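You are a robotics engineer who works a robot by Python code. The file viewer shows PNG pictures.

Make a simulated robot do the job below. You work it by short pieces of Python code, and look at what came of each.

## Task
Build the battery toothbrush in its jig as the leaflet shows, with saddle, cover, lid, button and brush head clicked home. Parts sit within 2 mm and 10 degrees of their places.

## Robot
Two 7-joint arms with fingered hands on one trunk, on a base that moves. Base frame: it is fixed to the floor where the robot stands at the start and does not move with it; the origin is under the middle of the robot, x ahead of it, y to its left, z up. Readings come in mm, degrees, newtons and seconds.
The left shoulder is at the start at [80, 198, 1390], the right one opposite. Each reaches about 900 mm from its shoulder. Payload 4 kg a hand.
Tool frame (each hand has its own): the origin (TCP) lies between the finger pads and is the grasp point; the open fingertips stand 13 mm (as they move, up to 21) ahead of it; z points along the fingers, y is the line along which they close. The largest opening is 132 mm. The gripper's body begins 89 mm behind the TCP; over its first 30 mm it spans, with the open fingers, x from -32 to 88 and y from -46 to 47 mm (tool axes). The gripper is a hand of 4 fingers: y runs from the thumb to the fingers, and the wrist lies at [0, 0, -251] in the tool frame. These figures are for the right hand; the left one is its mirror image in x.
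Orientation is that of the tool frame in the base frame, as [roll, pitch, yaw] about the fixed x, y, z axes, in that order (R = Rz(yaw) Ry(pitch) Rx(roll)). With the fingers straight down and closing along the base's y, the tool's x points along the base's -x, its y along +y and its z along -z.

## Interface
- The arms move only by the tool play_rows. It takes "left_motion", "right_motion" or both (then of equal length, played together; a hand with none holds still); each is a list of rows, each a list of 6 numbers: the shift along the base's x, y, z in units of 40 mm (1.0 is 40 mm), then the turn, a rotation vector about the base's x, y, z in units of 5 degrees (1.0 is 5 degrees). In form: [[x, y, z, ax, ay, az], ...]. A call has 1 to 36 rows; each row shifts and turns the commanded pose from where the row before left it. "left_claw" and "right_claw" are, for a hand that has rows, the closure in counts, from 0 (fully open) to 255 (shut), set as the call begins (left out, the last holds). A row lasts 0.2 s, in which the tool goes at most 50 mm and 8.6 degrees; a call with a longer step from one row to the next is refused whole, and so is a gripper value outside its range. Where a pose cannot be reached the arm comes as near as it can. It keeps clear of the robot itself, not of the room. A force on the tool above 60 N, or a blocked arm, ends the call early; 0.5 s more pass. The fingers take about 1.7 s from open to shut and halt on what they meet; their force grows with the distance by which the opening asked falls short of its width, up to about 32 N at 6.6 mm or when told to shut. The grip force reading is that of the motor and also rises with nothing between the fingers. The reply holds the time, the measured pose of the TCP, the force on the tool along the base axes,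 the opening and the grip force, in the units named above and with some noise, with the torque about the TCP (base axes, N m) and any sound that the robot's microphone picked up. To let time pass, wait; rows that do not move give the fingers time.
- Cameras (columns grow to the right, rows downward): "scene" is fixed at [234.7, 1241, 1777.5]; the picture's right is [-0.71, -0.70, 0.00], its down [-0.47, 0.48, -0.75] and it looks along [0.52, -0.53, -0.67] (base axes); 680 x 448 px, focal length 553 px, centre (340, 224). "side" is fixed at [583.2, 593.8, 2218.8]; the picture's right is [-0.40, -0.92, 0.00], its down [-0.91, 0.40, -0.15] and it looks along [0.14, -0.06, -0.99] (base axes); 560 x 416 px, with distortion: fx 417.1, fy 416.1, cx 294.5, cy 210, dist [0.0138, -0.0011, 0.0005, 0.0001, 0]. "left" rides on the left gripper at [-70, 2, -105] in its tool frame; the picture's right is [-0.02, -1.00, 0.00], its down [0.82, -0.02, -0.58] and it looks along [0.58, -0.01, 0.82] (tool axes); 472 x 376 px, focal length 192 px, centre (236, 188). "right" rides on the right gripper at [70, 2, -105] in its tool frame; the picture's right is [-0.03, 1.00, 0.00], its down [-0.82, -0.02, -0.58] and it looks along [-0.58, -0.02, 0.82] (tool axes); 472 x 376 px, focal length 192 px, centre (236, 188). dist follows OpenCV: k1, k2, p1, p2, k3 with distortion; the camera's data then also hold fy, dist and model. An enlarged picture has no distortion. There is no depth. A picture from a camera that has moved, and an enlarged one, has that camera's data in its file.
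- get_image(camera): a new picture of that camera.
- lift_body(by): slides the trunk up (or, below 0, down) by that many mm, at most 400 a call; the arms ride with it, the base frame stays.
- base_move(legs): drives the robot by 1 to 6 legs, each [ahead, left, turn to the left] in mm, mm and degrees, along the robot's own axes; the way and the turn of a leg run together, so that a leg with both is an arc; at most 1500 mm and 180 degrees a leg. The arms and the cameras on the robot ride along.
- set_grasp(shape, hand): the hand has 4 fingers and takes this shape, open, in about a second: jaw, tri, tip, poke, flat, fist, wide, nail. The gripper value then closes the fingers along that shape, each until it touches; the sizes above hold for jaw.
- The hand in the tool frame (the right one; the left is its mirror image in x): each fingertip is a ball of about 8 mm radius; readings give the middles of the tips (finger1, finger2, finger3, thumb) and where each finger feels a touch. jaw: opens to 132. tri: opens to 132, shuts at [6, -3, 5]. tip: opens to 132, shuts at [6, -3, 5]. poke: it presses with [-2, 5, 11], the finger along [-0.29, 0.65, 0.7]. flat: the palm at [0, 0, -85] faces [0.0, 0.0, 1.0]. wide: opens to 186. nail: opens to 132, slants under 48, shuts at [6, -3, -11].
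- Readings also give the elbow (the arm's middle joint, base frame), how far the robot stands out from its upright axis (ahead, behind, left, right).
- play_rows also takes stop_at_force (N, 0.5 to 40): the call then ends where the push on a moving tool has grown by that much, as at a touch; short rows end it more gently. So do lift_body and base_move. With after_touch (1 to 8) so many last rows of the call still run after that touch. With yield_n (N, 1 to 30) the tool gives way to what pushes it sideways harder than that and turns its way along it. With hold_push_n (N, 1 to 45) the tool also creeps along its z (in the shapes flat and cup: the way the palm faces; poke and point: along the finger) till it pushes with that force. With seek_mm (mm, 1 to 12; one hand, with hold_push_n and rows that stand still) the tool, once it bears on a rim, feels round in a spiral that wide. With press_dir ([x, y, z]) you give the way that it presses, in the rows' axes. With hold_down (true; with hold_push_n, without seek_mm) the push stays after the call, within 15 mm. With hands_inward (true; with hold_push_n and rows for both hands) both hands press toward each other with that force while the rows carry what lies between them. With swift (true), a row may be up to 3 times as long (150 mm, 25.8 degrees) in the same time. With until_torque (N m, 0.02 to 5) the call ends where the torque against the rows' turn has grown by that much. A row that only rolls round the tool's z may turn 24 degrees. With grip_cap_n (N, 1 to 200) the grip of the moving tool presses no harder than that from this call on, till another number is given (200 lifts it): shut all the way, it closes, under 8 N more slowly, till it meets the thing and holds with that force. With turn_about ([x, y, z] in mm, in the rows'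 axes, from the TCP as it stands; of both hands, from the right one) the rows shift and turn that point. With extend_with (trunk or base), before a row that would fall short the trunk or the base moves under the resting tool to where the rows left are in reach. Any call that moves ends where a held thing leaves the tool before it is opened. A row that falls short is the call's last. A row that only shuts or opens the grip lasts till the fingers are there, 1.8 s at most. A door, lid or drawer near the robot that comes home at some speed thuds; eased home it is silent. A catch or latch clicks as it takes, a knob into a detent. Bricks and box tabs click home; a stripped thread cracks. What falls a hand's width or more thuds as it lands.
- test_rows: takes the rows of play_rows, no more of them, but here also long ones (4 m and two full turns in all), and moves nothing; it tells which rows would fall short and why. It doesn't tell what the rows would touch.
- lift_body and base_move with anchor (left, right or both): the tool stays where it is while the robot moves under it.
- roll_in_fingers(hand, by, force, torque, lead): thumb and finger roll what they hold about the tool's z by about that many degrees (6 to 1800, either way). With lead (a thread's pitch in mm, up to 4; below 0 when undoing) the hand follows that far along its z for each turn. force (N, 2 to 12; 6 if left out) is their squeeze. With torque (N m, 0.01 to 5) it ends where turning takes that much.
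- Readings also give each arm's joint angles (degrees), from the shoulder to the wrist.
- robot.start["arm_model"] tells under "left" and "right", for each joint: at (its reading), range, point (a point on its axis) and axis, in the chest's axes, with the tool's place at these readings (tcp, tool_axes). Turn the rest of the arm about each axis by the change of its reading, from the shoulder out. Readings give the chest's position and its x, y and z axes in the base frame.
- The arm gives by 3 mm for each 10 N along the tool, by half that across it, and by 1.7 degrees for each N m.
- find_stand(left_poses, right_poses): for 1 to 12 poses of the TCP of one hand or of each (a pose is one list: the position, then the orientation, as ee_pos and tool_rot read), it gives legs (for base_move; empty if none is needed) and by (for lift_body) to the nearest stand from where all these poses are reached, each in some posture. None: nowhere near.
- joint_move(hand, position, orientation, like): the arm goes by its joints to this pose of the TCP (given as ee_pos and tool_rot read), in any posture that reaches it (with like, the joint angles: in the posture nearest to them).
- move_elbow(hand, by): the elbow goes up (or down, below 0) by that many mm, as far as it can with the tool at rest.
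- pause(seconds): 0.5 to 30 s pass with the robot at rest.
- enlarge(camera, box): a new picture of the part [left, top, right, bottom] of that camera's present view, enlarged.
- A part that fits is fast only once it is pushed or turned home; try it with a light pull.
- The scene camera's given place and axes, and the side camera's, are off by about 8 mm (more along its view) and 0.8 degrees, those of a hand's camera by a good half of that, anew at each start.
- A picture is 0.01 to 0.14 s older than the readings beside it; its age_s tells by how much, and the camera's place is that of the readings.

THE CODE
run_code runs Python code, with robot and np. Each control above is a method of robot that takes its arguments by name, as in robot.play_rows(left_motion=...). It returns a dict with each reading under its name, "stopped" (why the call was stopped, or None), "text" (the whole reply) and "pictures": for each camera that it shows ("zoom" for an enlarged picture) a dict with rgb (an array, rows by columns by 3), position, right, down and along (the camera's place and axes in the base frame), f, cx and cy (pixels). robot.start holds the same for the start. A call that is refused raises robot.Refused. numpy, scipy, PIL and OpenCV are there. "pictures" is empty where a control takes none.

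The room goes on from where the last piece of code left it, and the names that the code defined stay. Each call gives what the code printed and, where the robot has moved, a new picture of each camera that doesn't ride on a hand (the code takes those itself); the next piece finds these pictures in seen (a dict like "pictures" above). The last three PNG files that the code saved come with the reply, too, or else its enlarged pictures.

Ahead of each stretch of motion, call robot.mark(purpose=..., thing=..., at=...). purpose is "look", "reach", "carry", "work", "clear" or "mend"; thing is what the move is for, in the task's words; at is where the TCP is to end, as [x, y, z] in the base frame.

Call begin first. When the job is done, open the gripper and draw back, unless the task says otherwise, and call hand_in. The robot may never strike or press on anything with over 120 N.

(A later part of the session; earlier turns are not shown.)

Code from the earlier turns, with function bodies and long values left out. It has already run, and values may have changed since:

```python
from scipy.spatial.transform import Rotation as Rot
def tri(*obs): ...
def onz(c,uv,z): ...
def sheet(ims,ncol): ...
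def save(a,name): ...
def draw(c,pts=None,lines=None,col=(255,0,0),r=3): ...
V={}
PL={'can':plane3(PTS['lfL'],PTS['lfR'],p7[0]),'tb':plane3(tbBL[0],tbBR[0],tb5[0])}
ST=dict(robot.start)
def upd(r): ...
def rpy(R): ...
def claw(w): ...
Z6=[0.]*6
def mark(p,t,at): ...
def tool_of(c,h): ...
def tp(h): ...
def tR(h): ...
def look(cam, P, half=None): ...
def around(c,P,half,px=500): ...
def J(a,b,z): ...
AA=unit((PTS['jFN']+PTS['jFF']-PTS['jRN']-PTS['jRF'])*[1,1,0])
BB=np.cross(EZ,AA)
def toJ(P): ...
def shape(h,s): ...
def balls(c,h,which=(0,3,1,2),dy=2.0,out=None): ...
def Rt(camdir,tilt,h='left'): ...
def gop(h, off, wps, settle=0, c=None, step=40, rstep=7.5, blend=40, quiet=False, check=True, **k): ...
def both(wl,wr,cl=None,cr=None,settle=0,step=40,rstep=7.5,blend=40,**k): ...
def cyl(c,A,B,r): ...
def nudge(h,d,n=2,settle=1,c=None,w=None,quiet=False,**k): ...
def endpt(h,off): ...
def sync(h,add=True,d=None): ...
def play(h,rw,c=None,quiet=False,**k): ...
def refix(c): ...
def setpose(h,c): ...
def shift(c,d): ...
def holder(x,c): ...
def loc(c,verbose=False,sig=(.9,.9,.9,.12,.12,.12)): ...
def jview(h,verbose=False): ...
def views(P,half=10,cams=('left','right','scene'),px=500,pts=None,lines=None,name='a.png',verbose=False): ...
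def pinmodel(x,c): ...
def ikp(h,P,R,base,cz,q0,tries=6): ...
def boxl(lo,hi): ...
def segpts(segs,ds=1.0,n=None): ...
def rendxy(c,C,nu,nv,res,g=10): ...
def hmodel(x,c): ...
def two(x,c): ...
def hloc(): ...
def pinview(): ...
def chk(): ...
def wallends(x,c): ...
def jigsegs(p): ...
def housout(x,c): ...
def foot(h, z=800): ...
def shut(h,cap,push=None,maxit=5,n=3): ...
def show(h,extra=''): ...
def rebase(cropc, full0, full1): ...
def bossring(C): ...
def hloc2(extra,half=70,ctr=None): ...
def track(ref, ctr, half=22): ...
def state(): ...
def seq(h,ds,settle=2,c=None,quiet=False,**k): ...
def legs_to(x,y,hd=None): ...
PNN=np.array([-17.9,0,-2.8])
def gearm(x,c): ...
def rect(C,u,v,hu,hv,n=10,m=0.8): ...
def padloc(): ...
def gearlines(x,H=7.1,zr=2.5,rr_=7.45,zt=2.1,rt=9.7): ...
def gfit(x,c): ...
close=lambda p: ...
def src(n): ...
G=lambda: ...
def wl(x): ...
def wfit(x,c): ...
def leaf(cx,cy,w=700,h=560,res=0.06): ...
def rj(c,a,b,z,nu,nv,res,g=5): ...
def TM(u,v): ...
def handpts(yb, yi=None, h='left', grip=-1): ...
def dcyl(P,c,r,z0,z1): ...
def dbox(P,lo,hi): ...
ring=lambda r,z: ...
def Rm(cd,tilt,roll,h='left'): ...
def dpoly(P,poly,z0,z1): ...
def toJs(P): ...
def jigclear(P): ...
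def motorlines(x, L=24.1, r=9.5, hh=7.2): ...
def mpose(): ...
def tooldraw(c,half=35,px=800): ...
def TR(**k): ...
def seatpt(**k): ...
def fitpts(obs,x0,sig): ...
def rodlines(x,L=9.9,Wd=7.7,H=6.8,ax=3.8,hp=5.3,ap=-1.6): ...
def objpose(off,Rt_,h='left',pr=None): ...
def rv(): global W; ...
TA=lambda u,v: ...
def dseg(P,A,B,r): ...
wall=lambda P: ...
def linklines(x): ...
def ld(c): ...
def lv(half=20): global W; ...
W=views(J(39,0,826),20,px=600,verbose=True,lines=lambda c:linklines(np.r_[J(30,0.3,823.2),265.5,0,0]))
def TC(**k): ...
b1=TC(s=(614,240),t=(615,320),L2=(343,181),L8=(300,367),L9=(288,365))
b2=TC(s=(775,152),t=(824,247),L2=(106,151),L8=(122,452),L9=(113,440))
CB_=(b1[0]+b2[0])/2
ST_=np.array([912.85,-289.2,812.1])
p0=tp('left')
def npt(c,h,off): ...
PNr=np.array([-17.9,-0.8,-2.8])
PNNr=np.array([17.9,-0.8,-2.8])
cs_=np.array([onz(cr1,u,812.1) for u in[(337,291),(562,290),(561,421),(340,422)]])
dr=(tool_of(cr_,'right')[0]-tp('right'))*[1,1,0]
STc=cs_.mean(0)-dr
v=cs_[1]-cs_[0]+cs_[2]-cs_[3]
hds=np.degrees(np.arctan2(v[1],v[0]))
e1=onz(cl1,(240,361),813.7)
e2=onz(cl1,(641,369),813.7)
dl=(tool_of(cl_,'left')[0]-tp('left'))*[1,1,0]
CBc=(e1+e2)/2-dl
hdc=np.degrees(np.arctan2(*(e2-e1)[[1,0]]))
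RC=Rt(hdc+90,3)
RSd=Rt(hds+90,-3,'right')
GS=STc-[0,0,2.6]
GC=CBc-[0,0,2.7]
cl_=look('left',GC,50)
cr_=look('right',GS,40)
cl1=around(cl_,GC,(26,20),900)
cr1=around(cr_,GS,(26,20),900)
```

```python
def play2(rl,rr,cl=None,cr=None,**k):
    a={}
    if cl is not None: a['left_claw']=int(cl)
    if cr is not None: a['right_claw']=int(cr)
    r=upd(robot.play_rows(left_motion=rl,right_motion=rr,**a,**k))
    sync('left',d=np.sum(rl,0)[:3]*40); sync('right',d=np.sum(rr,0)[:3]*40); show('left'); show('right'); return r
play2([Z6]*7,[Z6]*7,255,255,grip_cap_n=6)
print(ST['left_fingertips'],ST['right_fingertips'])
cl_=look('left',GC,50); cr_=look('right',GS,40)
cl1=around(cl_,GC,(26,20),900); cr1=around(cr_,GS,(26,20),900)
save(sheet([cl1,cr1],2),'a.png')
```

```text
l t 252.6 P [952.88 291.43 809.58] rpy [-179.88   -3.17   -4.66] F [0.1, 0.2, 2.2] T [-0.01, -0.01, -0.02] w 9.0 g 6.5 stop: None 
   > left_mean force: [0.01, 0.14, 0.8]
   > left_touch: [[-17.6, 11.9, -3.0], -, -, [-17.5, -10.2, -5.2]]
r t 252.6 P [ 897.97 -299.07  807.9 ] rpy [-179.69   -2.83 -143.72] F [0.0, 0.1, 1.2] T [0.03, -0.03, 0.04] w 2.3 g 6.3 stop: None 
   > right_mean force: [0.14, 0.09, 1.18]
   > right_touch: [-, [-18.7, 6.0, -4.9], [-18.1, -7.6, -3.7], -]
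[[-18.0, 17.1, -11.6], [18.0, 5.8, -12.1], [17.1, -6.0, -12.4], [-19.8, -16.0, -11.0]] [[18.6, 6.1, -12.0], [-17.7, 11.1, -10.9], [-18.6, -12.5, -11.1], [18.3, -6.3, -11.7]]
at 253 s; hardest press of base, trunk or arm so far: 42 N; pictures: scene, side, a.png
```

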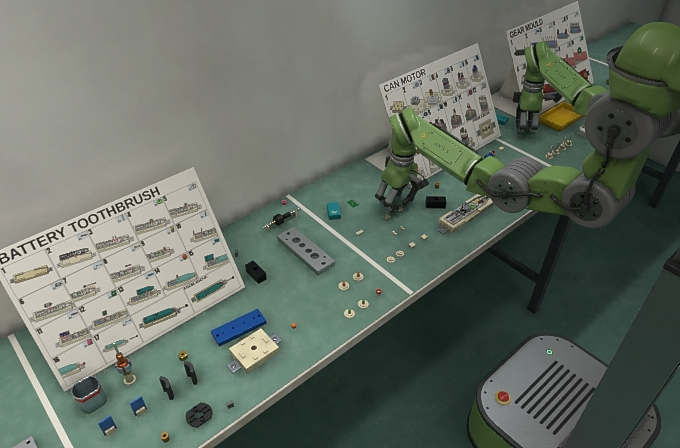

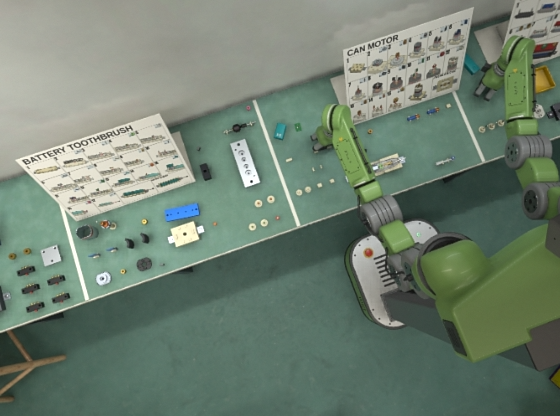

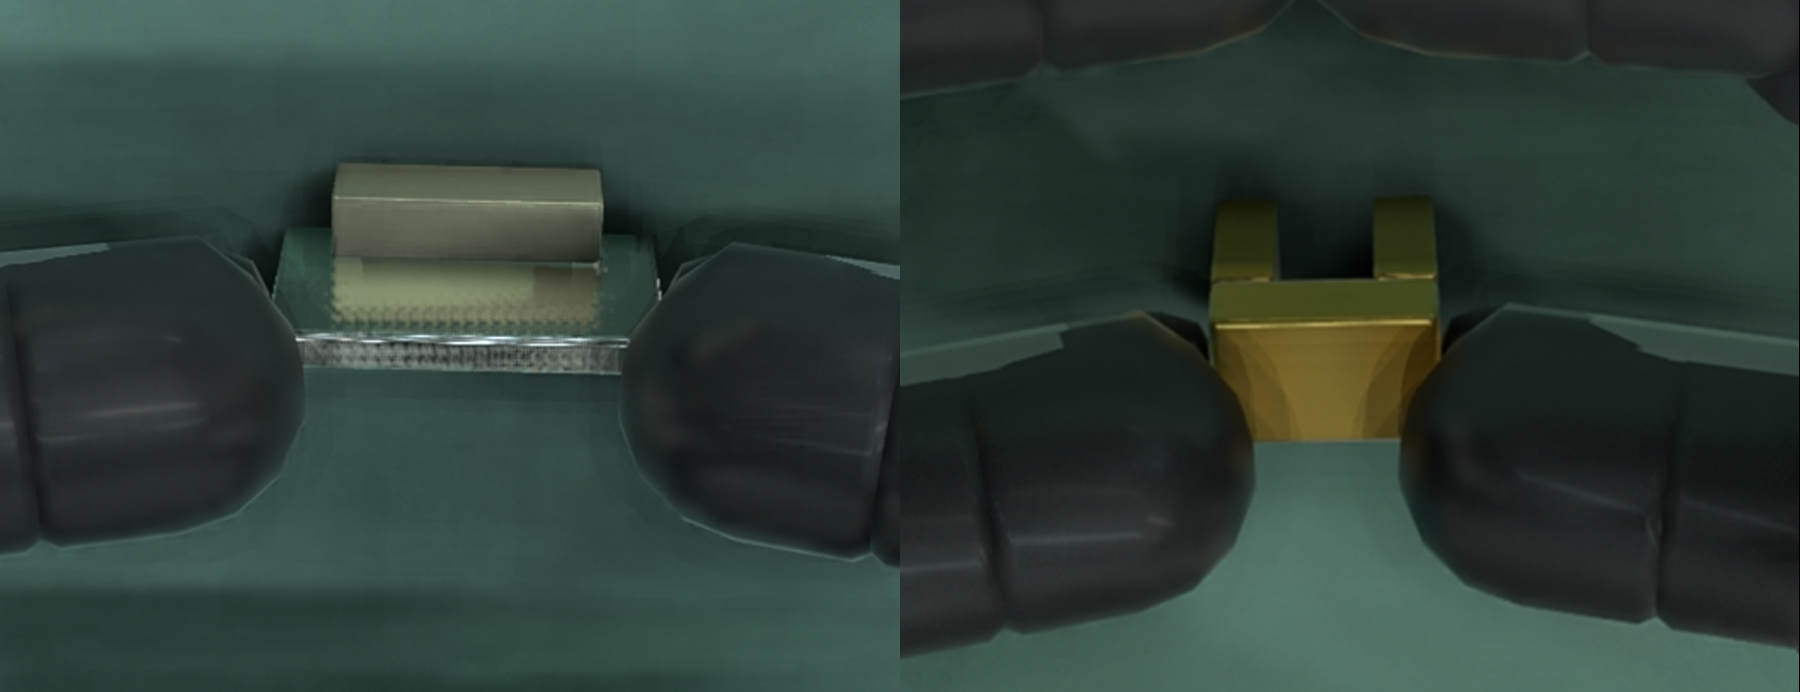

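```python
def boxlines(x,La,Lb,H):
    R=Rot.from_euler('ZYX',[x[3],-x[4],x[5]],degrees=True).as_matrix(); a,b,u=R.T; o=x[:3]
    cs=((1,1),(1,-1),(-1,-1),(-1,1),(1,1)); P=lambda s,t,k:o+s*La/2*a+t*Lb/2*b+k*u
    return [[P(s,t,k) for s,t in cs] for k in(0,-H)]+[[P(s,t,0),P(s,t,-H)] for s,t in cs[:4]]
def eul(x): return Rot.from_euler('ZYX',[x[3],-x[4],x[5]],degrees=True).as_matrix()
def inhand(c,h,x): p,R=tool_of(c,h); return R.T@(x[:3]-p),R.T@eul(x)
obs=[(cl1,(285,228),(-1.2,-11.4,-13.6)),(cl1,(652,235),(-1.2,11.4,-13.6)),(cl1,(464,337),(-1.2,0,0)),(cl1,(464,371),(1.2,0,0))]
xc,e=fitpts(obs,[*CBc,-4.8,0,0],(2,2,.4,2,2,.5)); print(xc,e)
obs=[(cr1,(313,322),(4.3,6.25,0)),(cr1,(541,319),(4.3,-6.25,0)),(cr1,(428,441),(-4.3,0,0)),(cr1,(318,201),(4.3,6.25,-12)),(cr1,(535,198),(4.3,-6.25,-12))]
xs,e=fitpts(obs,[*STc,216.2,0,0],(2,2,.4,2,.5,.5)); print(xs,e)
offC,RCt=inhand(cl_,'left',xc); offS,RSt=inhand(cr_,'right',xs); print(offC,offS)
RA=Rot.from_euler('z',265.16,degrees=True).as_matrix()
SAD=J(67.1,0.3,825.8)
mark('carry','saddle',SAD-RA@RSt.T@offS)
up=lambda ds:[[0,0,d/40,0,0,0] for d in ds]
play2(up([3,5,8])+[Z6],up([3,5,8])+[Z6])
cl2=look('left',tp('left')+tR('left')@offC,30); cr2=look('right',tp('right')+tR('right')@offS,30)
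def dr_(c,h,off,Rt_,dims): x=objpose(off,Rt_,h,tool_of(c,h)); return draw(around(c,x[:3]-[0,0,4],(18,13),800),None,boxlines(x,*dims))
DC=(2.4,22.8,13.6); DS=(8.6,12.5,12)
save(sheet([dr_(cl_,'left',offC,RCt,DC),dr_(cr_,'right',offS,RSt,DS),dr_(cl2,'left',offC,RCt,DC),dr_(cr2,'right',offS,RSt,DS)],2),'a.png')
```

```text
[934.13 292.11 813.45  -4.37   2.19   0.14] [[-0.09 -0.02]
 [ 0.06 -0.01]
 [ 0.02 -0.08]
 [ 0.01  0.13]]
[ 912.86 -290.48  812.72  215.78    0.61    0.21] [[ 0.06 -0.1 ]
 [-0.14 -0.07]
 [ 0.04 -0.06]
 [ 0.28  0.08]
 [-0.23  0.11]]
[-17.95   0.57  -6.  ] [-16.57  -1.22  -5.32]
l t 253.8 P [953.05 290.54 825.32] rpy [-179.98   -3.26   -4.76] F [-0.6, -1.0, -1.2] T [0.02, 0.01, 0.01] w 8.8 g 6.2 stop: None 
   > left_touch: [[-18.1, 12.3, -4.3], -, -, [-18.7, -10.7, -3.8]]
r t 253.8 P [ 897.54 -298.84  823.61] rpy [-179.81   -3.01 -143.78] F [0.2, -1.0, -0.6] T [0.02, 0.0, 0.01] w 2.2 g 5.8 stop: None 
   > right_touch: [-, [-17.4, 6.1, -3.2], [-17.7, -7.4, -3.6], -]
at 254 s; hardest press of base, trunk or arm so far: 42 N; pictures: scene, side, a.png
```

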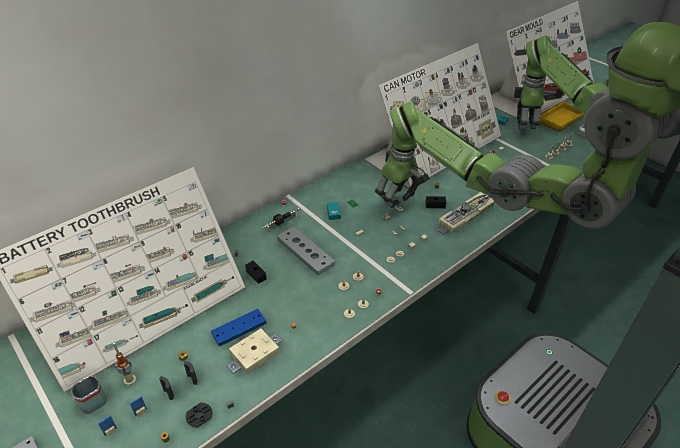

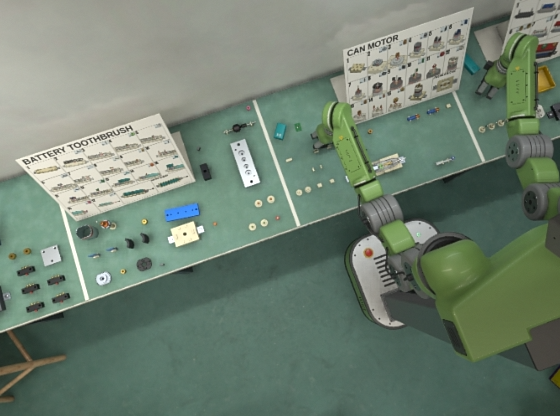

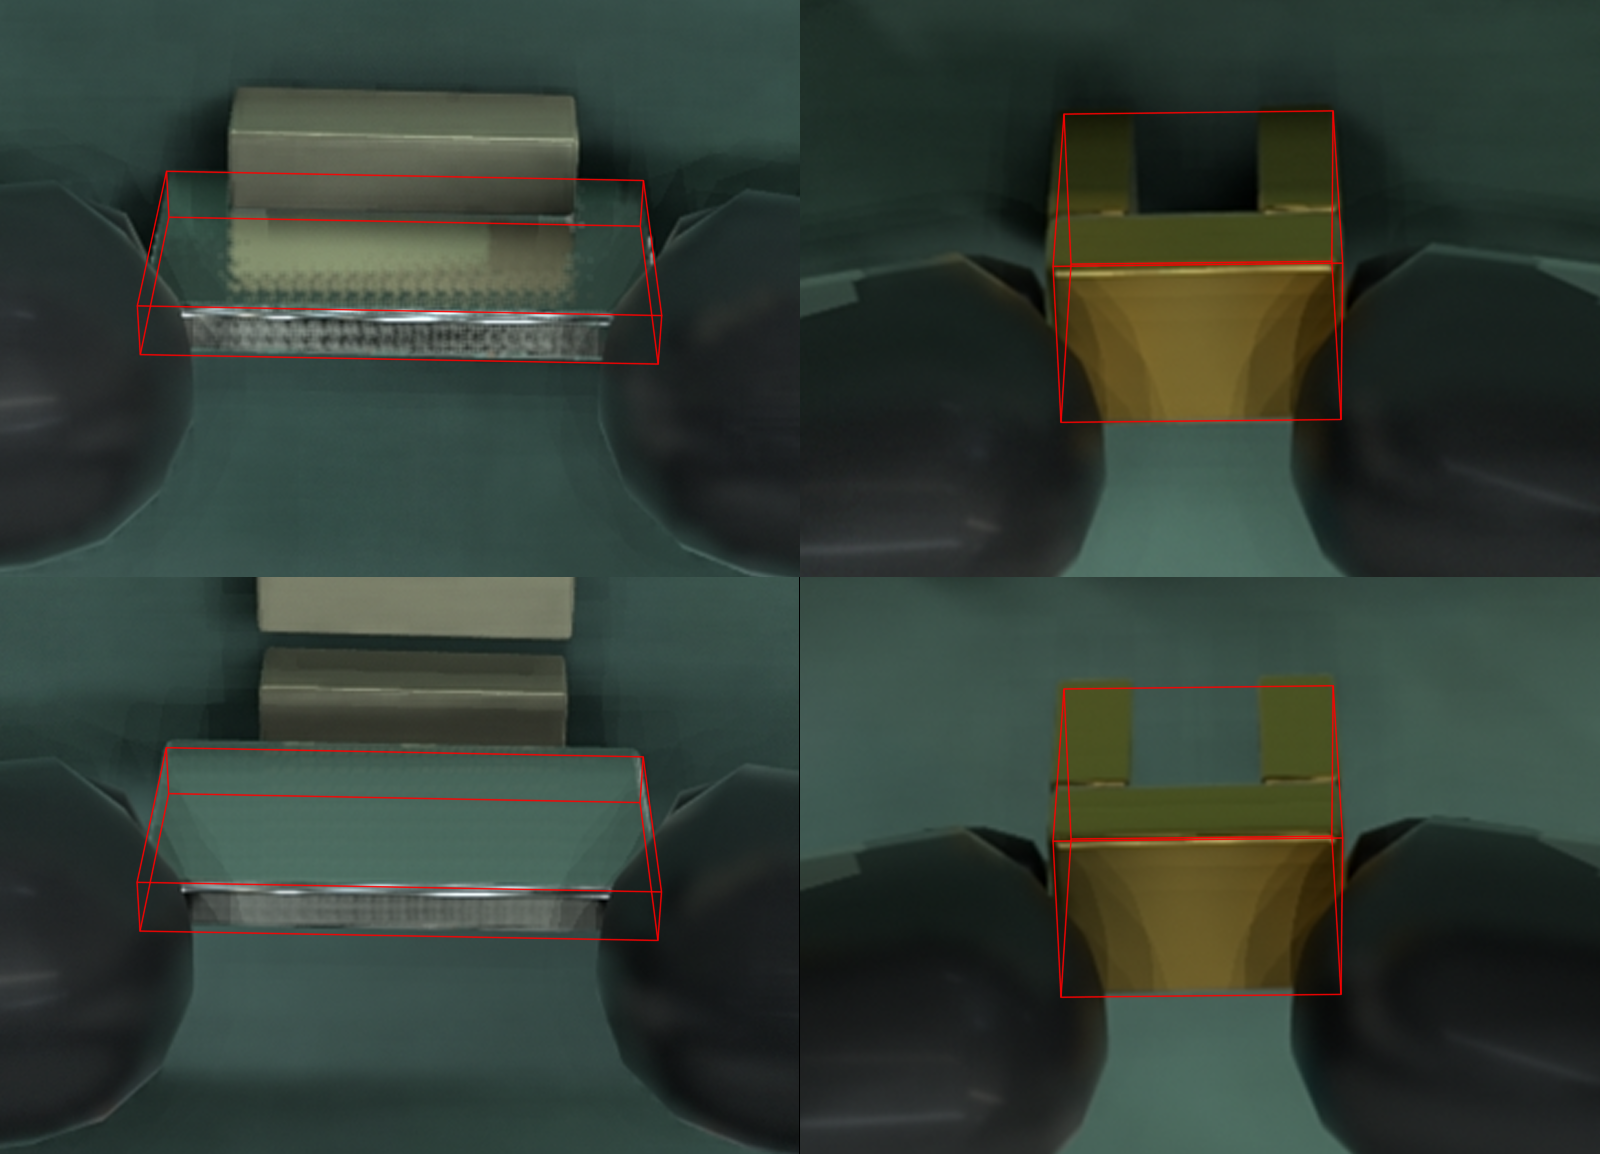

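```python
offC=offC+np.array([0,0,0.3]); offS=offS+np.array([0,0,0.3])
RJr=RA@RSt.T; RJl=RA@RCt.T; CR=J(-75.1,0.2,827.3)
pl=tp('left'); pr_=tp('right')
both([(pl+[0,0,30],tR('left')),(CR-RJl@offC+[20,10,50],RJl),(CR-RJl@offC+[0,0,24],RJl)],
     [(pr_+[-5,5,45],tR('right')),(np.array([835,-150,885]),Rt(-120,-3,'right')),(SAD-RJr@offS+[0,0,50],RJr),(SAD-RJr@offS+[0,0,13],RJr)],settle=2,blend=22)
def sv():
    global W
    W=views(J(64,0,826),22,cams=('right','left','scene'),px=600,verbose=True,lines=lambda c:boxlines(objpose(offS,RSt,'right'),*DS))
    x=objpose(offS,RSt,'right'); print(toJ(x[:3]),x[3:])
sv()
```

```text
l t 257.5 P [800.44 236.62 845.8 ] rpy [179.65  -0.6  -95.22] F [0.5, -0.8, -0.2] T [0.02, -0.02, 0.01] w 8.8 g 6.0 stop: None 
   > left_mean force: [0.16, 0.03, 0.05]
   > left_touch: [[-18.3, 11.9, -3.8], -, -, [-17.7, -11.4, -3.9]]
r t 257.5 P [787.59  95.63 835.37] rpy [-179.85   -2.18  -94.37] F [0.0, 0.0, 0.6] T [0.0, -0.02, -0.03] w 2.1 g 5.5 stop: None 
   > right_mean force: [0.4, 0.17, -0.4]
   > right_touch: [-, [-18.6, 5.8, -3.4], [-17.6, -7.1, -4.6], -]
loc right [ 1.5  -0.24  0.07  0.09  0.14  0.06] (213, 0.9, 0.21)
loc left [-0.11  0.12 -0.54  0.04  0.16 -0.01] (255, 0.93, 0.17)
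[ 66.02  -0.76 839.57] [-94.94   0.05   0.19]
at 258 s; hardest press of base, trunk or arm so far: 42 N; pictures: scene, side, a.png
```

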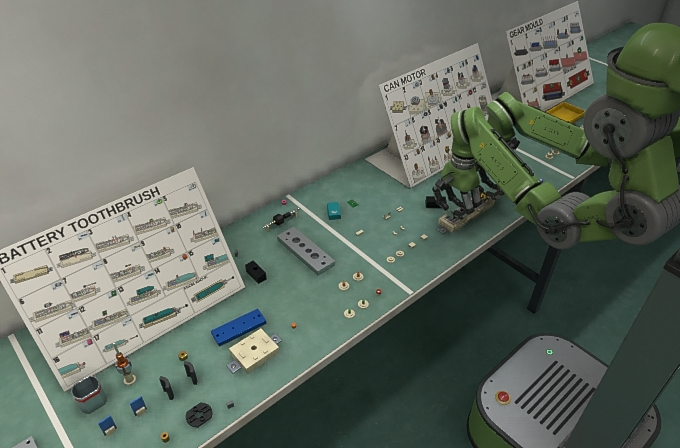

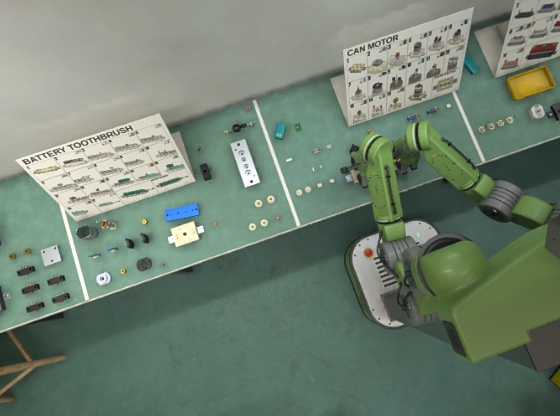

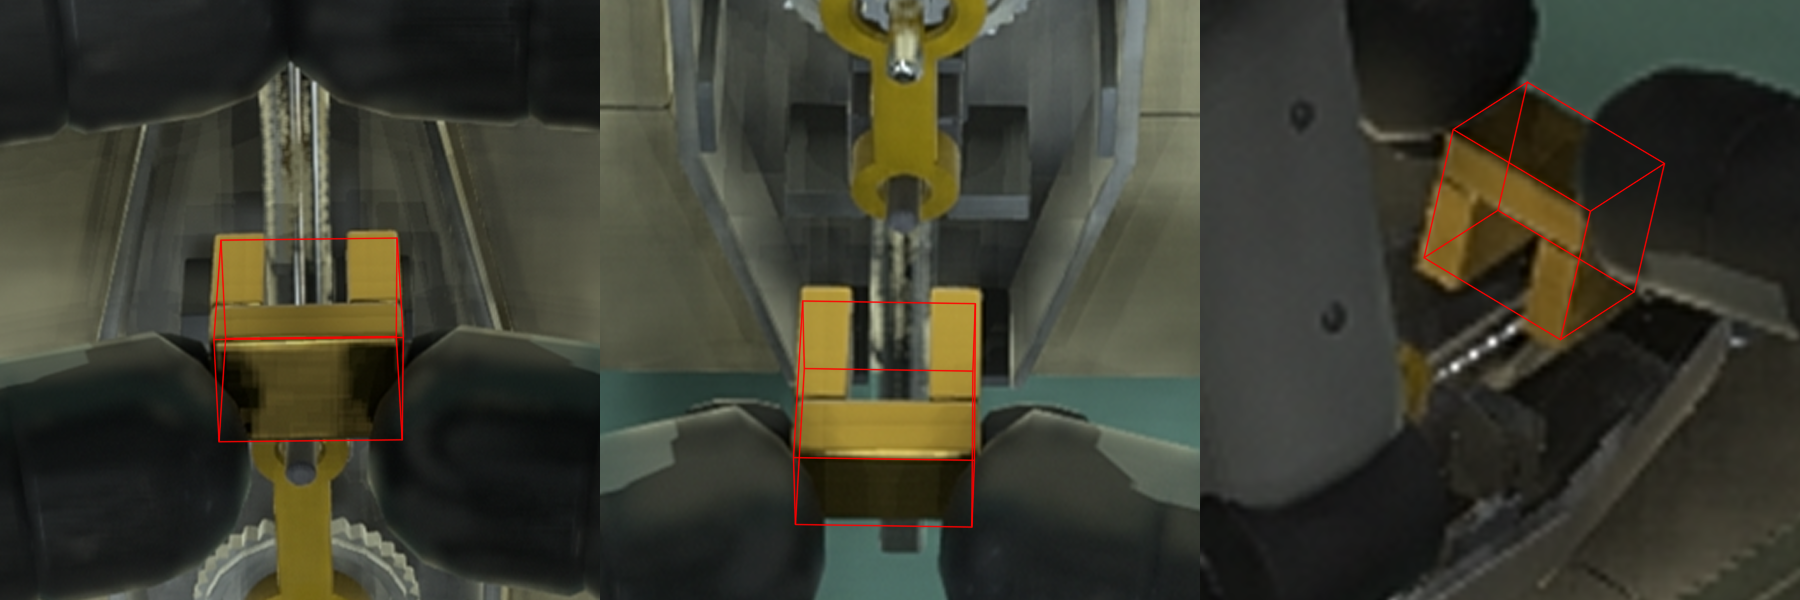

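```python
DS=(8.5,12.7,12.6)
obs=[(W['right'],(215,235),(4.25,6.35,-12.6)),(W['right'],(398,231),(4.25,-6.35,-12.6)),(W['right'],(213,340),(4.25,6.35,0)),(W['right'],(403,337),(4.25,-6.35,0)),
     (W['left'],(202,286),(-4.25,-6.35,-12.6)),(W['left'],(382,288),(-4.25,6.35,-12.6)),(W['left'],(192,455),(-4.25,-6.35,0)),(W['left'],(378,457),(-4.25,6.35,0)),(W['left'],(285,519),(4.25,0,0))]
xs,e=fitpts(obs,objpose(offS,RSt,'right'),(2,2,2,2,2,2)); print(toJ(xs[:3]),xs[3:],e)
offS=tR('right').T@(xs[:3]-tp('right')); RSt=tR('right').T@eul(xs)
print('rod',toJ(onz(W['left'],(301.5,260),819.5)),toJ(onz(W['right'],(295,150),819.5)),toJ(onz(W['right'],(298,220),819.5)),'pin2',toJ(onz(W['left'],(304,68),831.3)))
```

```text
[ 65.9   -0.67 839.24] [-94.9   -0.49   0.51] [[ 0.18  0.08]
 [-0.21  0.17]
 [-0.15 -0.11]
 [-0.02 -0.1 ]
 [ 0.13  0.12]
 [-0.28  0.24]
 [ 0.08 -0.22]
 [-0.1  -0.1 ]
 [-0.03 -0.  ]]
rod [ 68.75   0.08 819.5 ] [ 72.89   0.26 819.5 ] [ 66.77   0.17 819.5 ] pin2 [ 29.76   0.33 831.3 ]
at 258 s; hardest press of base, trunk or arm so far: 42 N; pictures: none, as the robot has not moved
```

```python
RJr=RA@RSt.T; SAD=J(67.0,0.17,826.3)
gop('right',offS,[(SAD+[0,0,10.5],RJr),(SAD+[0,0,7.5],RJr)],settle=2,step=3,blend=1,stop_at_force=2)
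sv()
```

```text
r t 258.7 P [787.38  94.46 829.86] rpy [179.79  -2.6  -94.38] F [-0.7, -0.7, -0.3] T [0.02, -0.02, 0.0] w 2.1 g 6.1 stop: None pt [790.   111.21 833.79]
   > right_mean force: [0.08, 0.11, -0.24]
   > right_touch: [-, [-18.2, 6.3, -4.0], [-18.3, -6.7, -4.0], -]
loc right [ 0.19 -0.06  0.38  0.01  0.04  0.09] (218, 0.89, 0.2)
loc left [-0.17 -0.08 -0.22 -0.05  0.06 -0.01] (242, 0.91, 0.18)
[ 66.98   0.62 833.34] [-94.95  -0.14   0.05]
at 259 s; hardest press of base, trunk or arm so far: 42 N; pictures: scene, side, a.png
```

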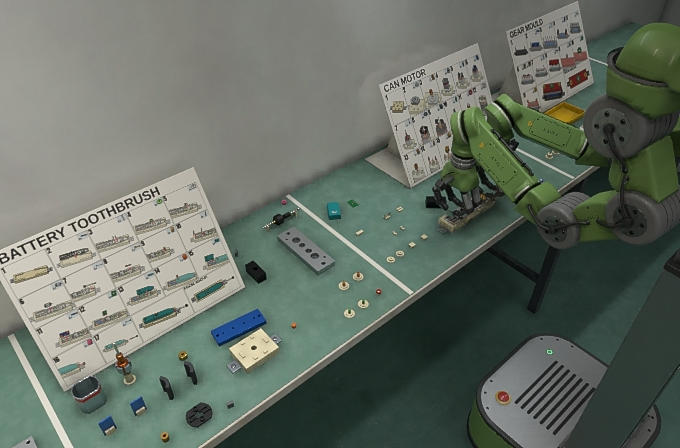

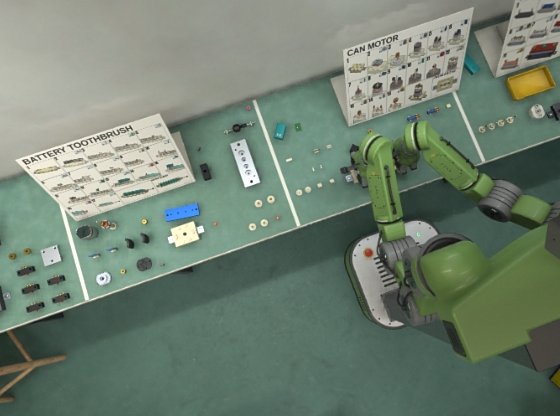

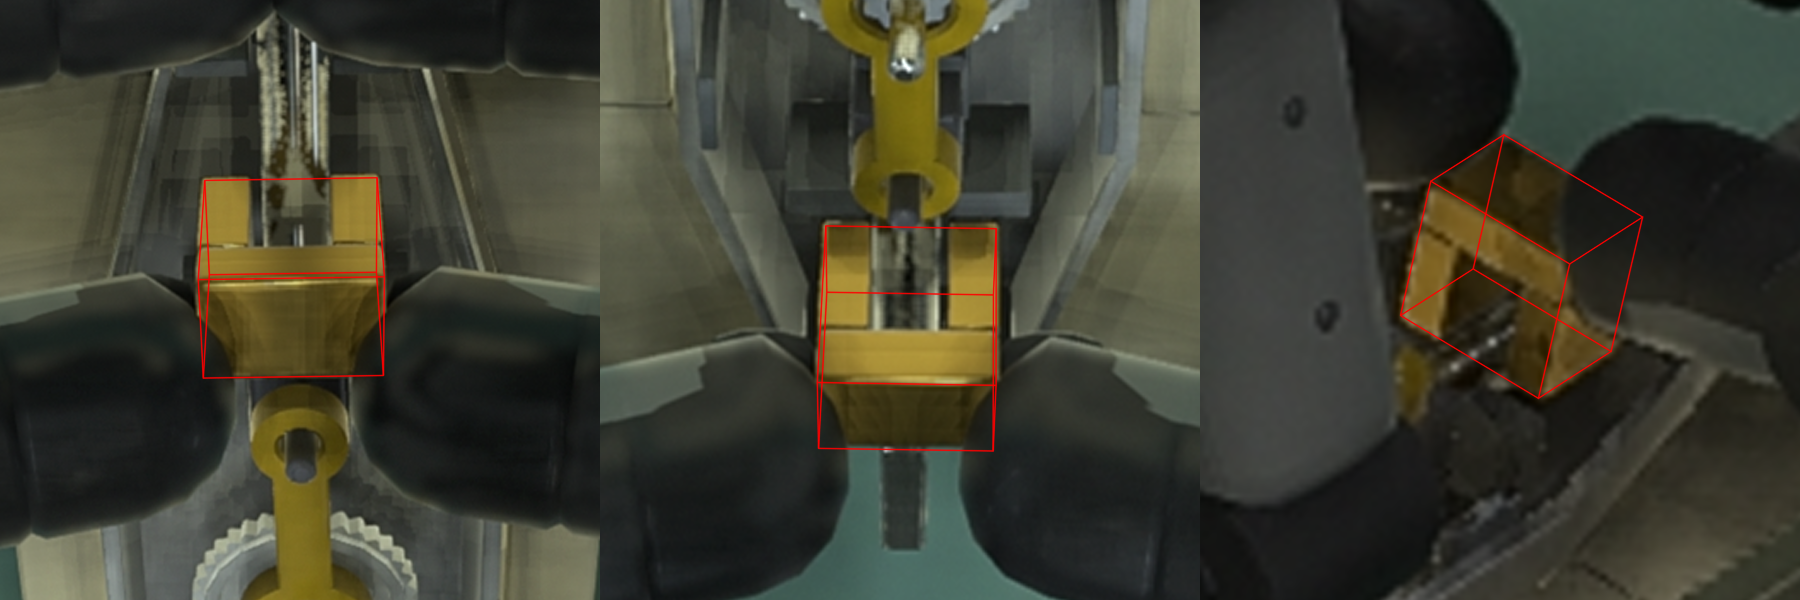

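```python
mark('work','saddle',SAD-RJr@offS)
r=seq('right',[-0.25*BB+[0,0,-1.5]]+[[0,0,-1.5]]*2+[[0,0,-0.7]]*6,settle=2,stop_at_force=2.5)
sv()
```

```text
r t 260.8 P [787.5   93.9  824.91] rpy [179.71  -2.59 -94.37] F [0.7, 0.6, 0.0] T [-0.01, -0.03, -0.01] w 2.1 g 6.1 stop: stopped in row 8 (right hand): the force on the tool changed by as much as was asked; the commanded pose now lies on the row's line, as far along as the tool got 
   > right_touch: [-, [-18.5, 6.3, -4.3], [-17.7, -6.2, -4.8], -]
loc right [ 0.52  0.07  1.4  -0.22  0.02  0.06] (225, 0.83, 0.28)
loc left [ 0.13  0.06 -0.06 -0.04  0.08 -0.02] (223, 0.92, 0.21)
[ 67.25   0.16 827.76] [-94.92  -0.38  -0.06]
at 261 s; hardest press of base, trunk or arm so far: 42 N; pictures: scene, side, a.png
```

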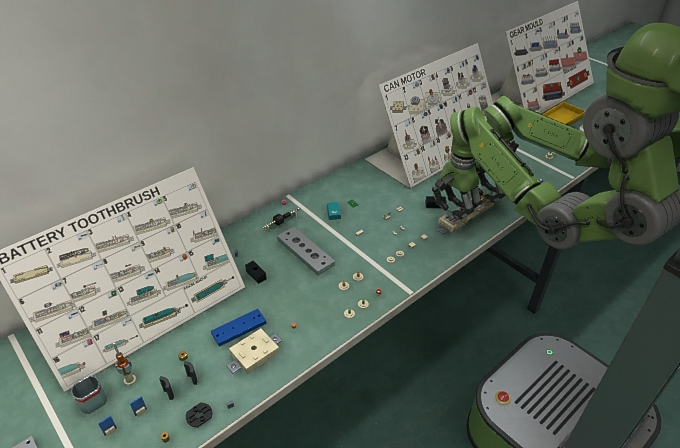

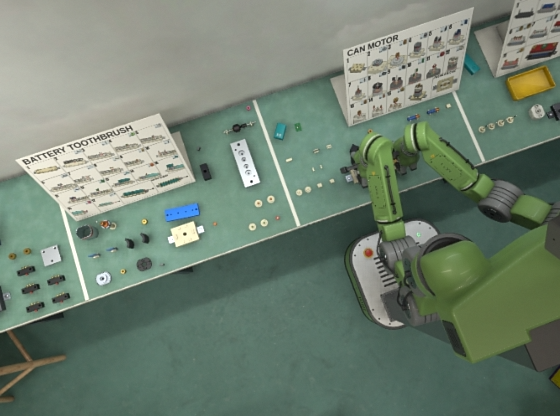

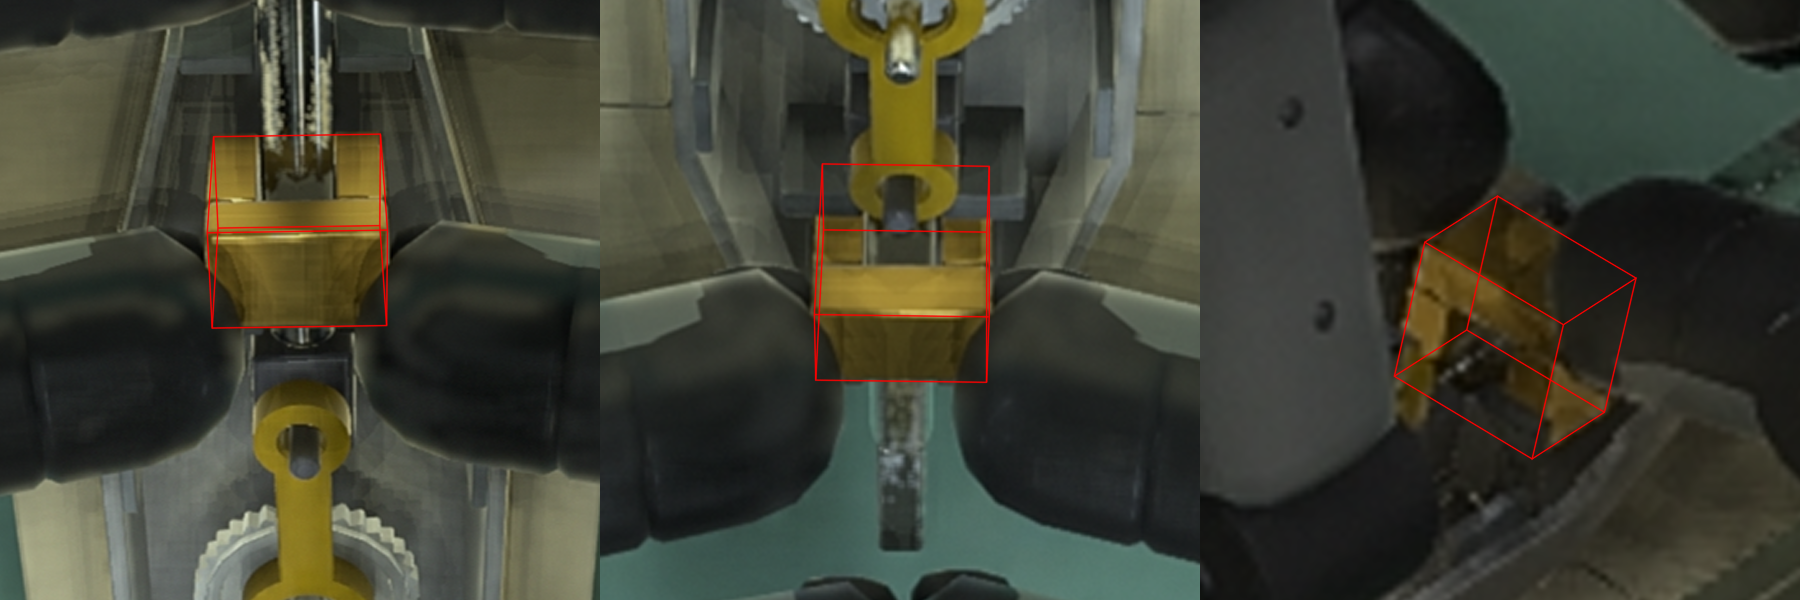

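```python
r=play('right',[Z6]*6,c=255,grip_cap_n=14,hold_push_n=12)
print(r['text'].split('\n')[0:3])
sv()
```

```text
r t 262.1 P [788.07  93.25 821.78] rpy [179.68  -2.33 -94.35] F [-1.3, 0.1, 12.1] T [0.24, -0.02, 0.03] w 2.4 g 13.6 stop: None 
   > right_mean force: [-1.34, -0.87, 9.79]
   > right_touch: [-, [-18.0, 5.7, -4.2], [-17.9, -7.6, -4.0], -]
   > heard: snap
['time: 262.1', 'left_ee_pos: [800.4, 235.2, 846.0]', 'left_tool_rot: [179.7, -0.8, -95.0]']
loc right [ 0.61 -1.17  0.66 -0.18 -0.08  0.04] (198, 0.93, 0.23)
loc left [ 0.96 -0.   -0.25 -0.01  0.17 -0.01] (218, 0.9, 0.2)
[ 66.73   0.36 825.37] [-94.87  -0.59  -0.19]
at 262 s; hardest press of base, trunk or arm so far: 42 N; pictures: scene, side, a.png
```

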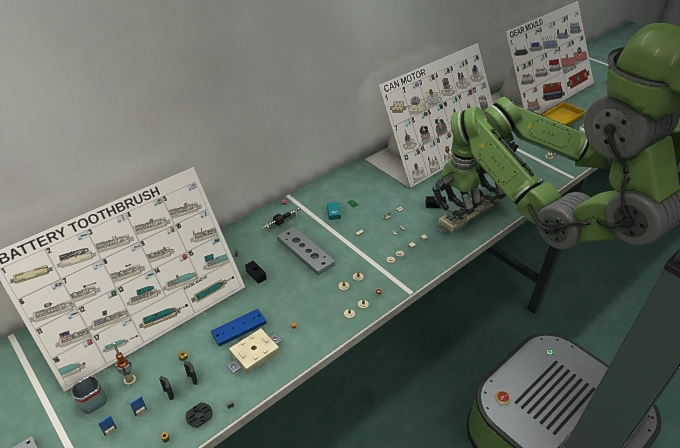

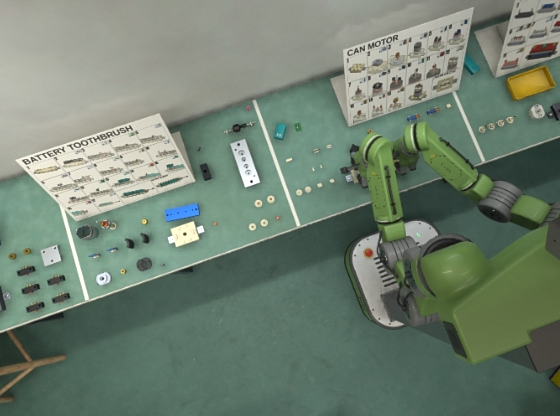

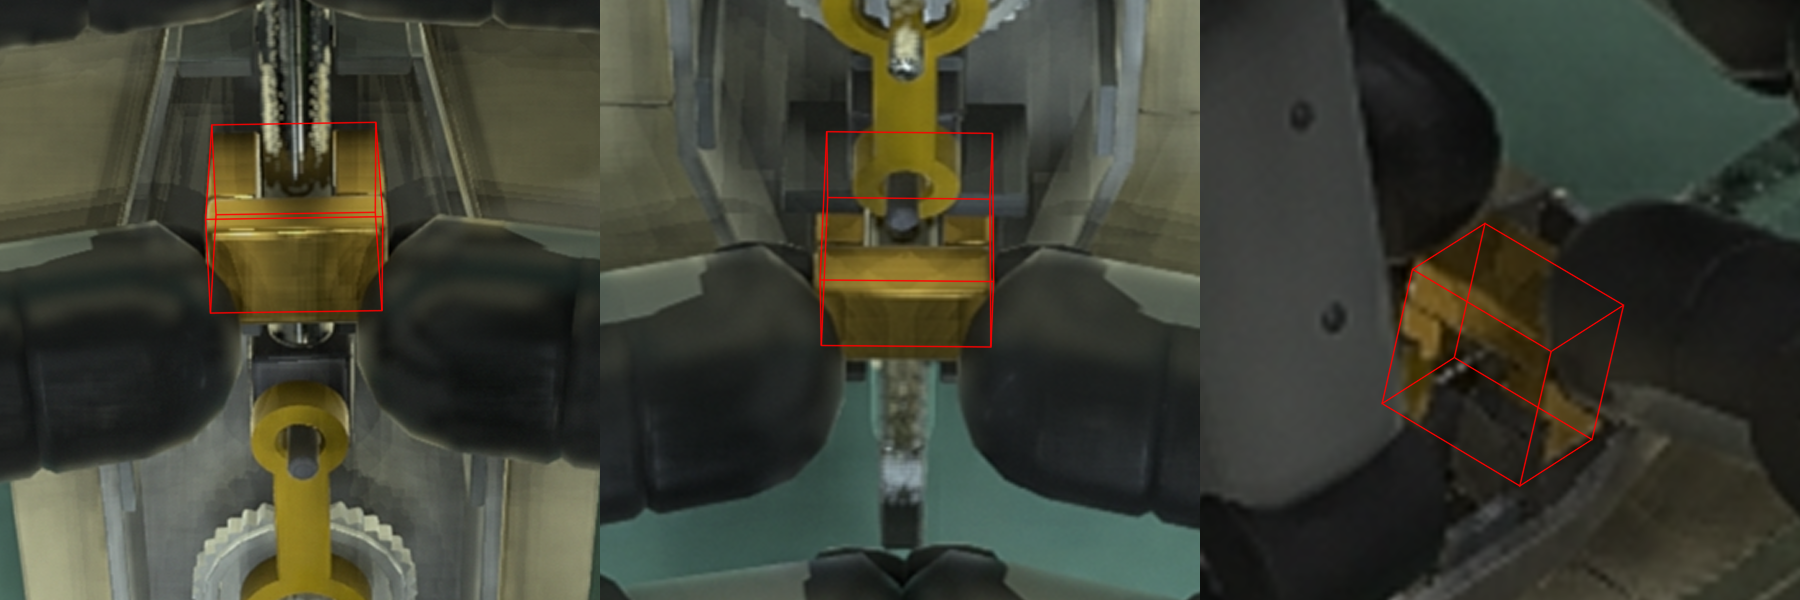

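```python
BM=np.array([905,-60,808.]); Wb={'s':around(V['CA'],BM,(70,40),1400),'t':around(V['SA'],BM,(70,40),1400)}
save(sheet([Wb['s'],Wb['t']],1),'a.png')
```

```text
at 262 s; hardest press of base, trunk or arm so far: 42 N; pictures: a.png
```

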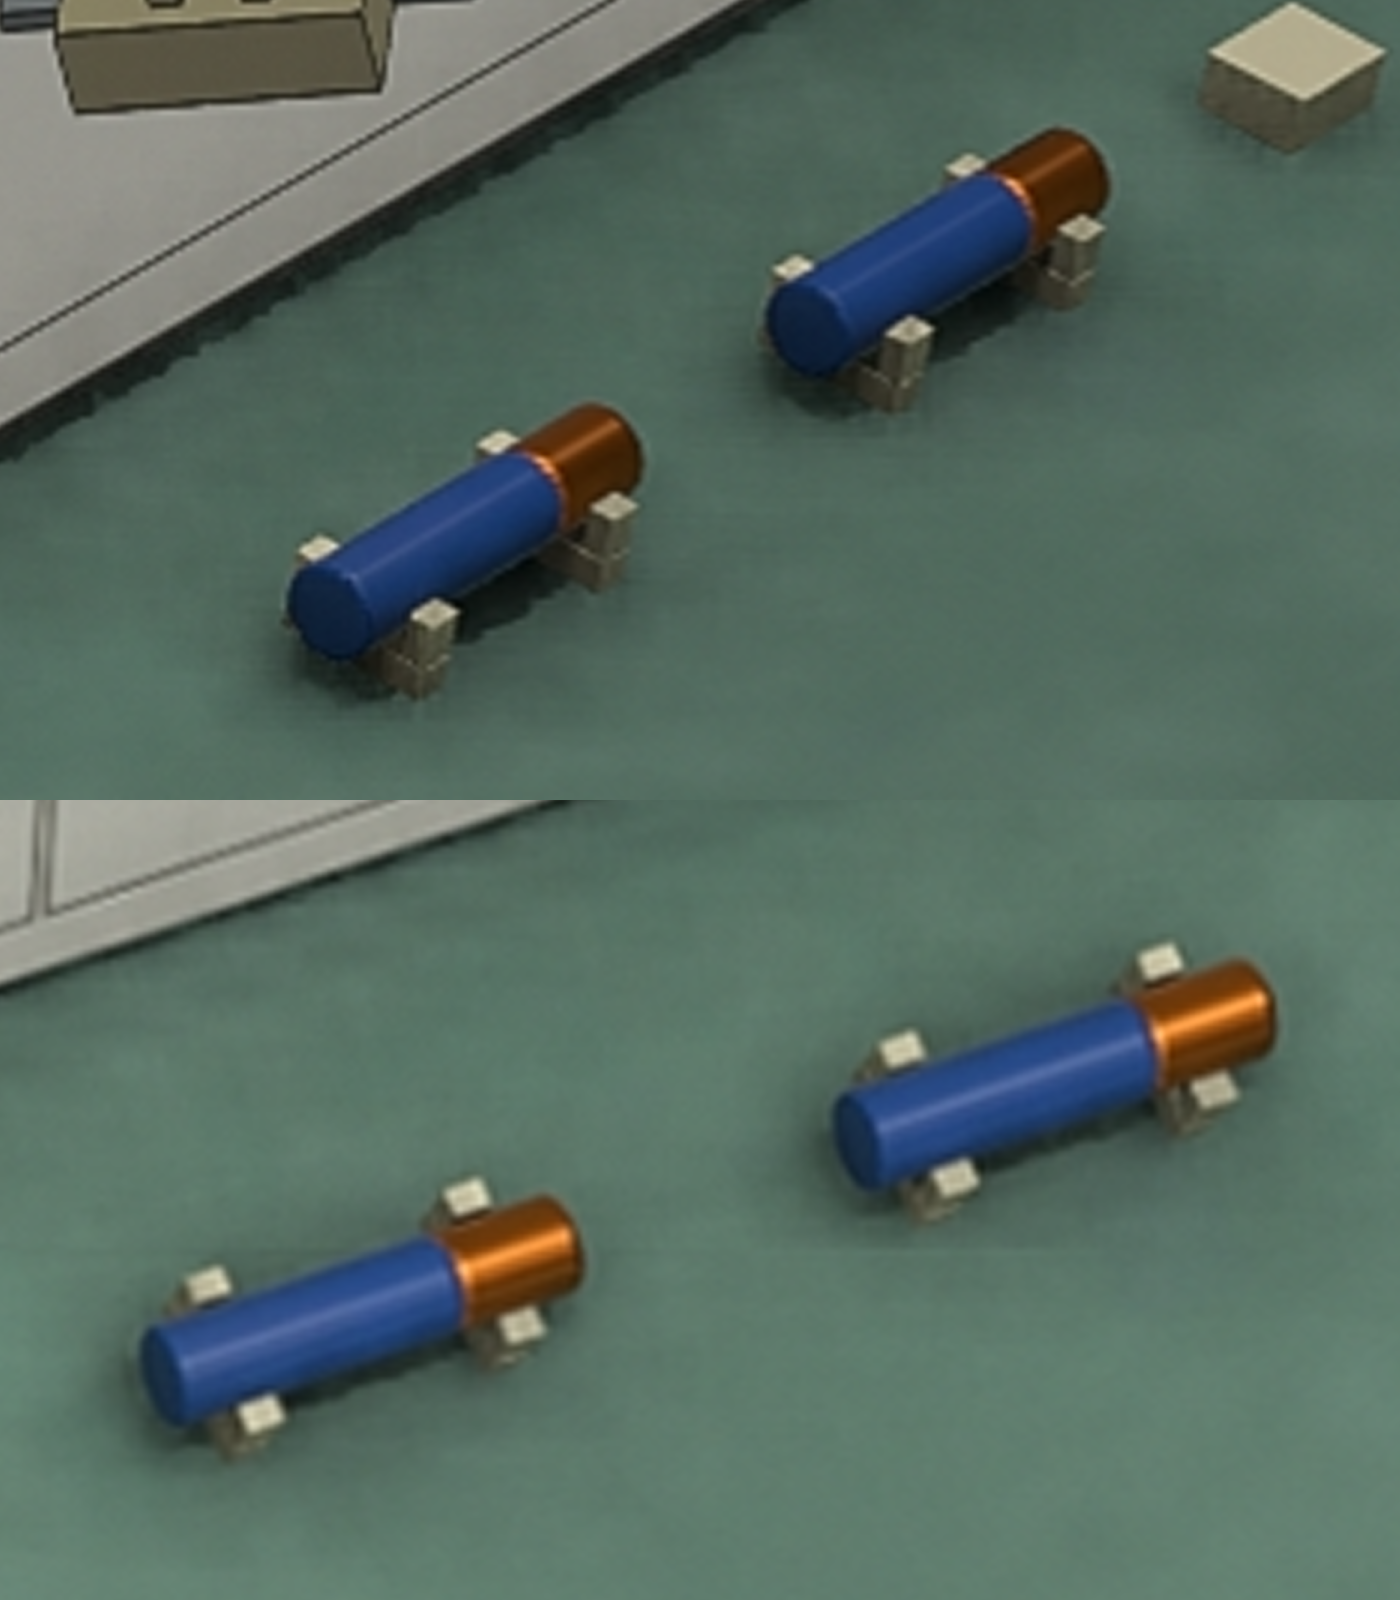

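```python
TB=lambda u,v:tri((Wb['s'],u),(Wb['t'],v))[0]
c1_=[TB((318,549),(208,483)),TB((434,613),(261,614)),TB((497,443),(466,396)),TB((615,506),(521,525))]
c2_=[TB((794,268),(902,249)),TB((910,330),(954,379)),TB((966,166),(1160,160)),TB((1082,229),(1213,290))]
print(np.array(c1_),np.array(c2_)); e1=TB((331,612),(167,574)); e2=TB((808,330),(860,340)); print(e1,e2)
B1=np.mean(c1_,0); B2=np.mean(c2_,0); print(B1,B2, (e1-B1)@AA,(e2-B2)@AA)
HR=handpts(16.5,h='right')
pc=PL['can']
for roll in (0,6,10,14):
    R=Rm(-94.84,0,roll,'right'); P=(HR-PNNr)@R.T+B1-[0,0,0.7]; P2=(HR-PNr)@R.T+B2-[0,0,0.7]
    print(roll,R[:,2].round(2),((P-pc['o'])@pc['n']).min(),((P2-pc['o'])@pc['n']).min(),P[:,2].min(),min(dcyl(P,p,2.2,800,p[2]) for p in c1_))
```

```text
[[917.32 -11.15 808.58]
 [902.84  -9.74 808.86]
 [914.9  -38.75 808.74]
 [900.48 -37.71 808.82]] [[ 910.8   -85.57  808.89]
 [ 896.34  -84.07  809.13]
 [ 908.55 -113.53  808.87]
 [ 894.13 -112.26  808.73]]
[910.45  -3.23 808.47] [903.97 -77.57 808.61]
[908.88 -24.34 808.75] [902.46 -98.86 808.91] -21.16886242633633 -21.3448310778986
0 [ 0.  0. -1.] 7.096194869825762 7.6018015067082505 808.0501247462562 7.565400223596185
6 [ 0.1  -0.01 -0.99] 10.289684745731083 10.795291382613673 806.2417823317257 7.569592092602878
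10 [ 0.17 -0.01 -0.98] 12.59982500573441 13.105431642617 805.0460112726183 7.650064500020782
14 [ 0.24 -0.02 -0.97] 15.041853244687992 15.54745988157048 803.7328682773533 7.792331892097948
at 262 s; hardest press of base, trunk or arm so far: 42 N; pictures: none, as the robot has not moved
```

```python
mark('clear','saddle',tp('right')+[0,0,30])
seq('right',[[0,0,4.3]],settle=2,c=claw(15),grip_cap_n=6)
print(ST['right_fingertips'])
RB=Rm(-94.84,2,3,'right'); GB1=B1*[1,1,0]+[0,0,808.6-0.7]
mark('carry','contact plate',CR-RJl@offC)
pr_=tp('right')
both([(CR-RJl@offC+[0,0,11],RJl)],[(pr_+[0,0,30],tR('right')),(GB1-RB@PNNr+[-25,10,50],RB),(GB1-RB@PNNr+[-3,0,18],RB)],settle=2,blend=20)
slotR=[[J(-76.8,-12,822.2),J(-76.8,12,822.2)],[J(-73.4,-1,819),J(-73.4,1,819)]]
def cv(P,half=18,cams=('left','side','scene')):
    global W
    W=views(P,half,cams=cams,px=600,verbose=True,lines=lambda c:boxlines(objpose(offC,RCt),*DC))
    x=objpose(offC,RCt); print('top',toJ(x[:3]),'bottom',toJ(x[:3]-13.6*eul(x)[:,2]),x[3:])
cv(J(-75,0,826))
```

```text
r t 263.2 P [787.11  93.02 820.39] rpy [179.26  -2.6  -94.35] F [0.2, 0.5, 0.6] T [0.03, 0.01, -0.03] w 14.5 g 0.0 stop: None 
   > right_mean force: [-0.49, 0.12, 1.75]
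[[18.2, 15.4, -10.9], [-17.9, 16.0, -11.1], [-17.6, -15.7, -11.9], [18.7, -16.1, -11.1]]
l t 265.3 P [800.   234.7  833.31] rpy [-179.97   -0.86  -95.16] F [0.1, -0.5, -1.0] T [0.02, -0.03, 0.03] w 7.7 g 5.4 stop: None 
   > left_mean force: [-0.09, 0.07, -0.05]
   > left_touch: [[-18.7, 10.9, -4.1], -, -, [-17.6, -11.9, -1.9]]
r t 265.3 P [907.23  -6.53 824.17] rpy [-176.83    1.82  -94.7 ] F [0.5, 0.2, -0.4] T [0.04, -0.02, 0.01] w 14.9 g 0.1 stop: None 
   > right_mean force: [0.17, -0.03, -0.25]
loc left [-0.45  0.18  0.45  0.14  0.07 -0.03] (266, 0.95, 0.16)
top [-74.54   0.11 838.41] bottom [-74.54   0.14 824.81] [-94.83   0.01   0.14]
at 265 s; hardest press of base, trunk or arm so far: 42 N; pictures: scene, side, a.png
```

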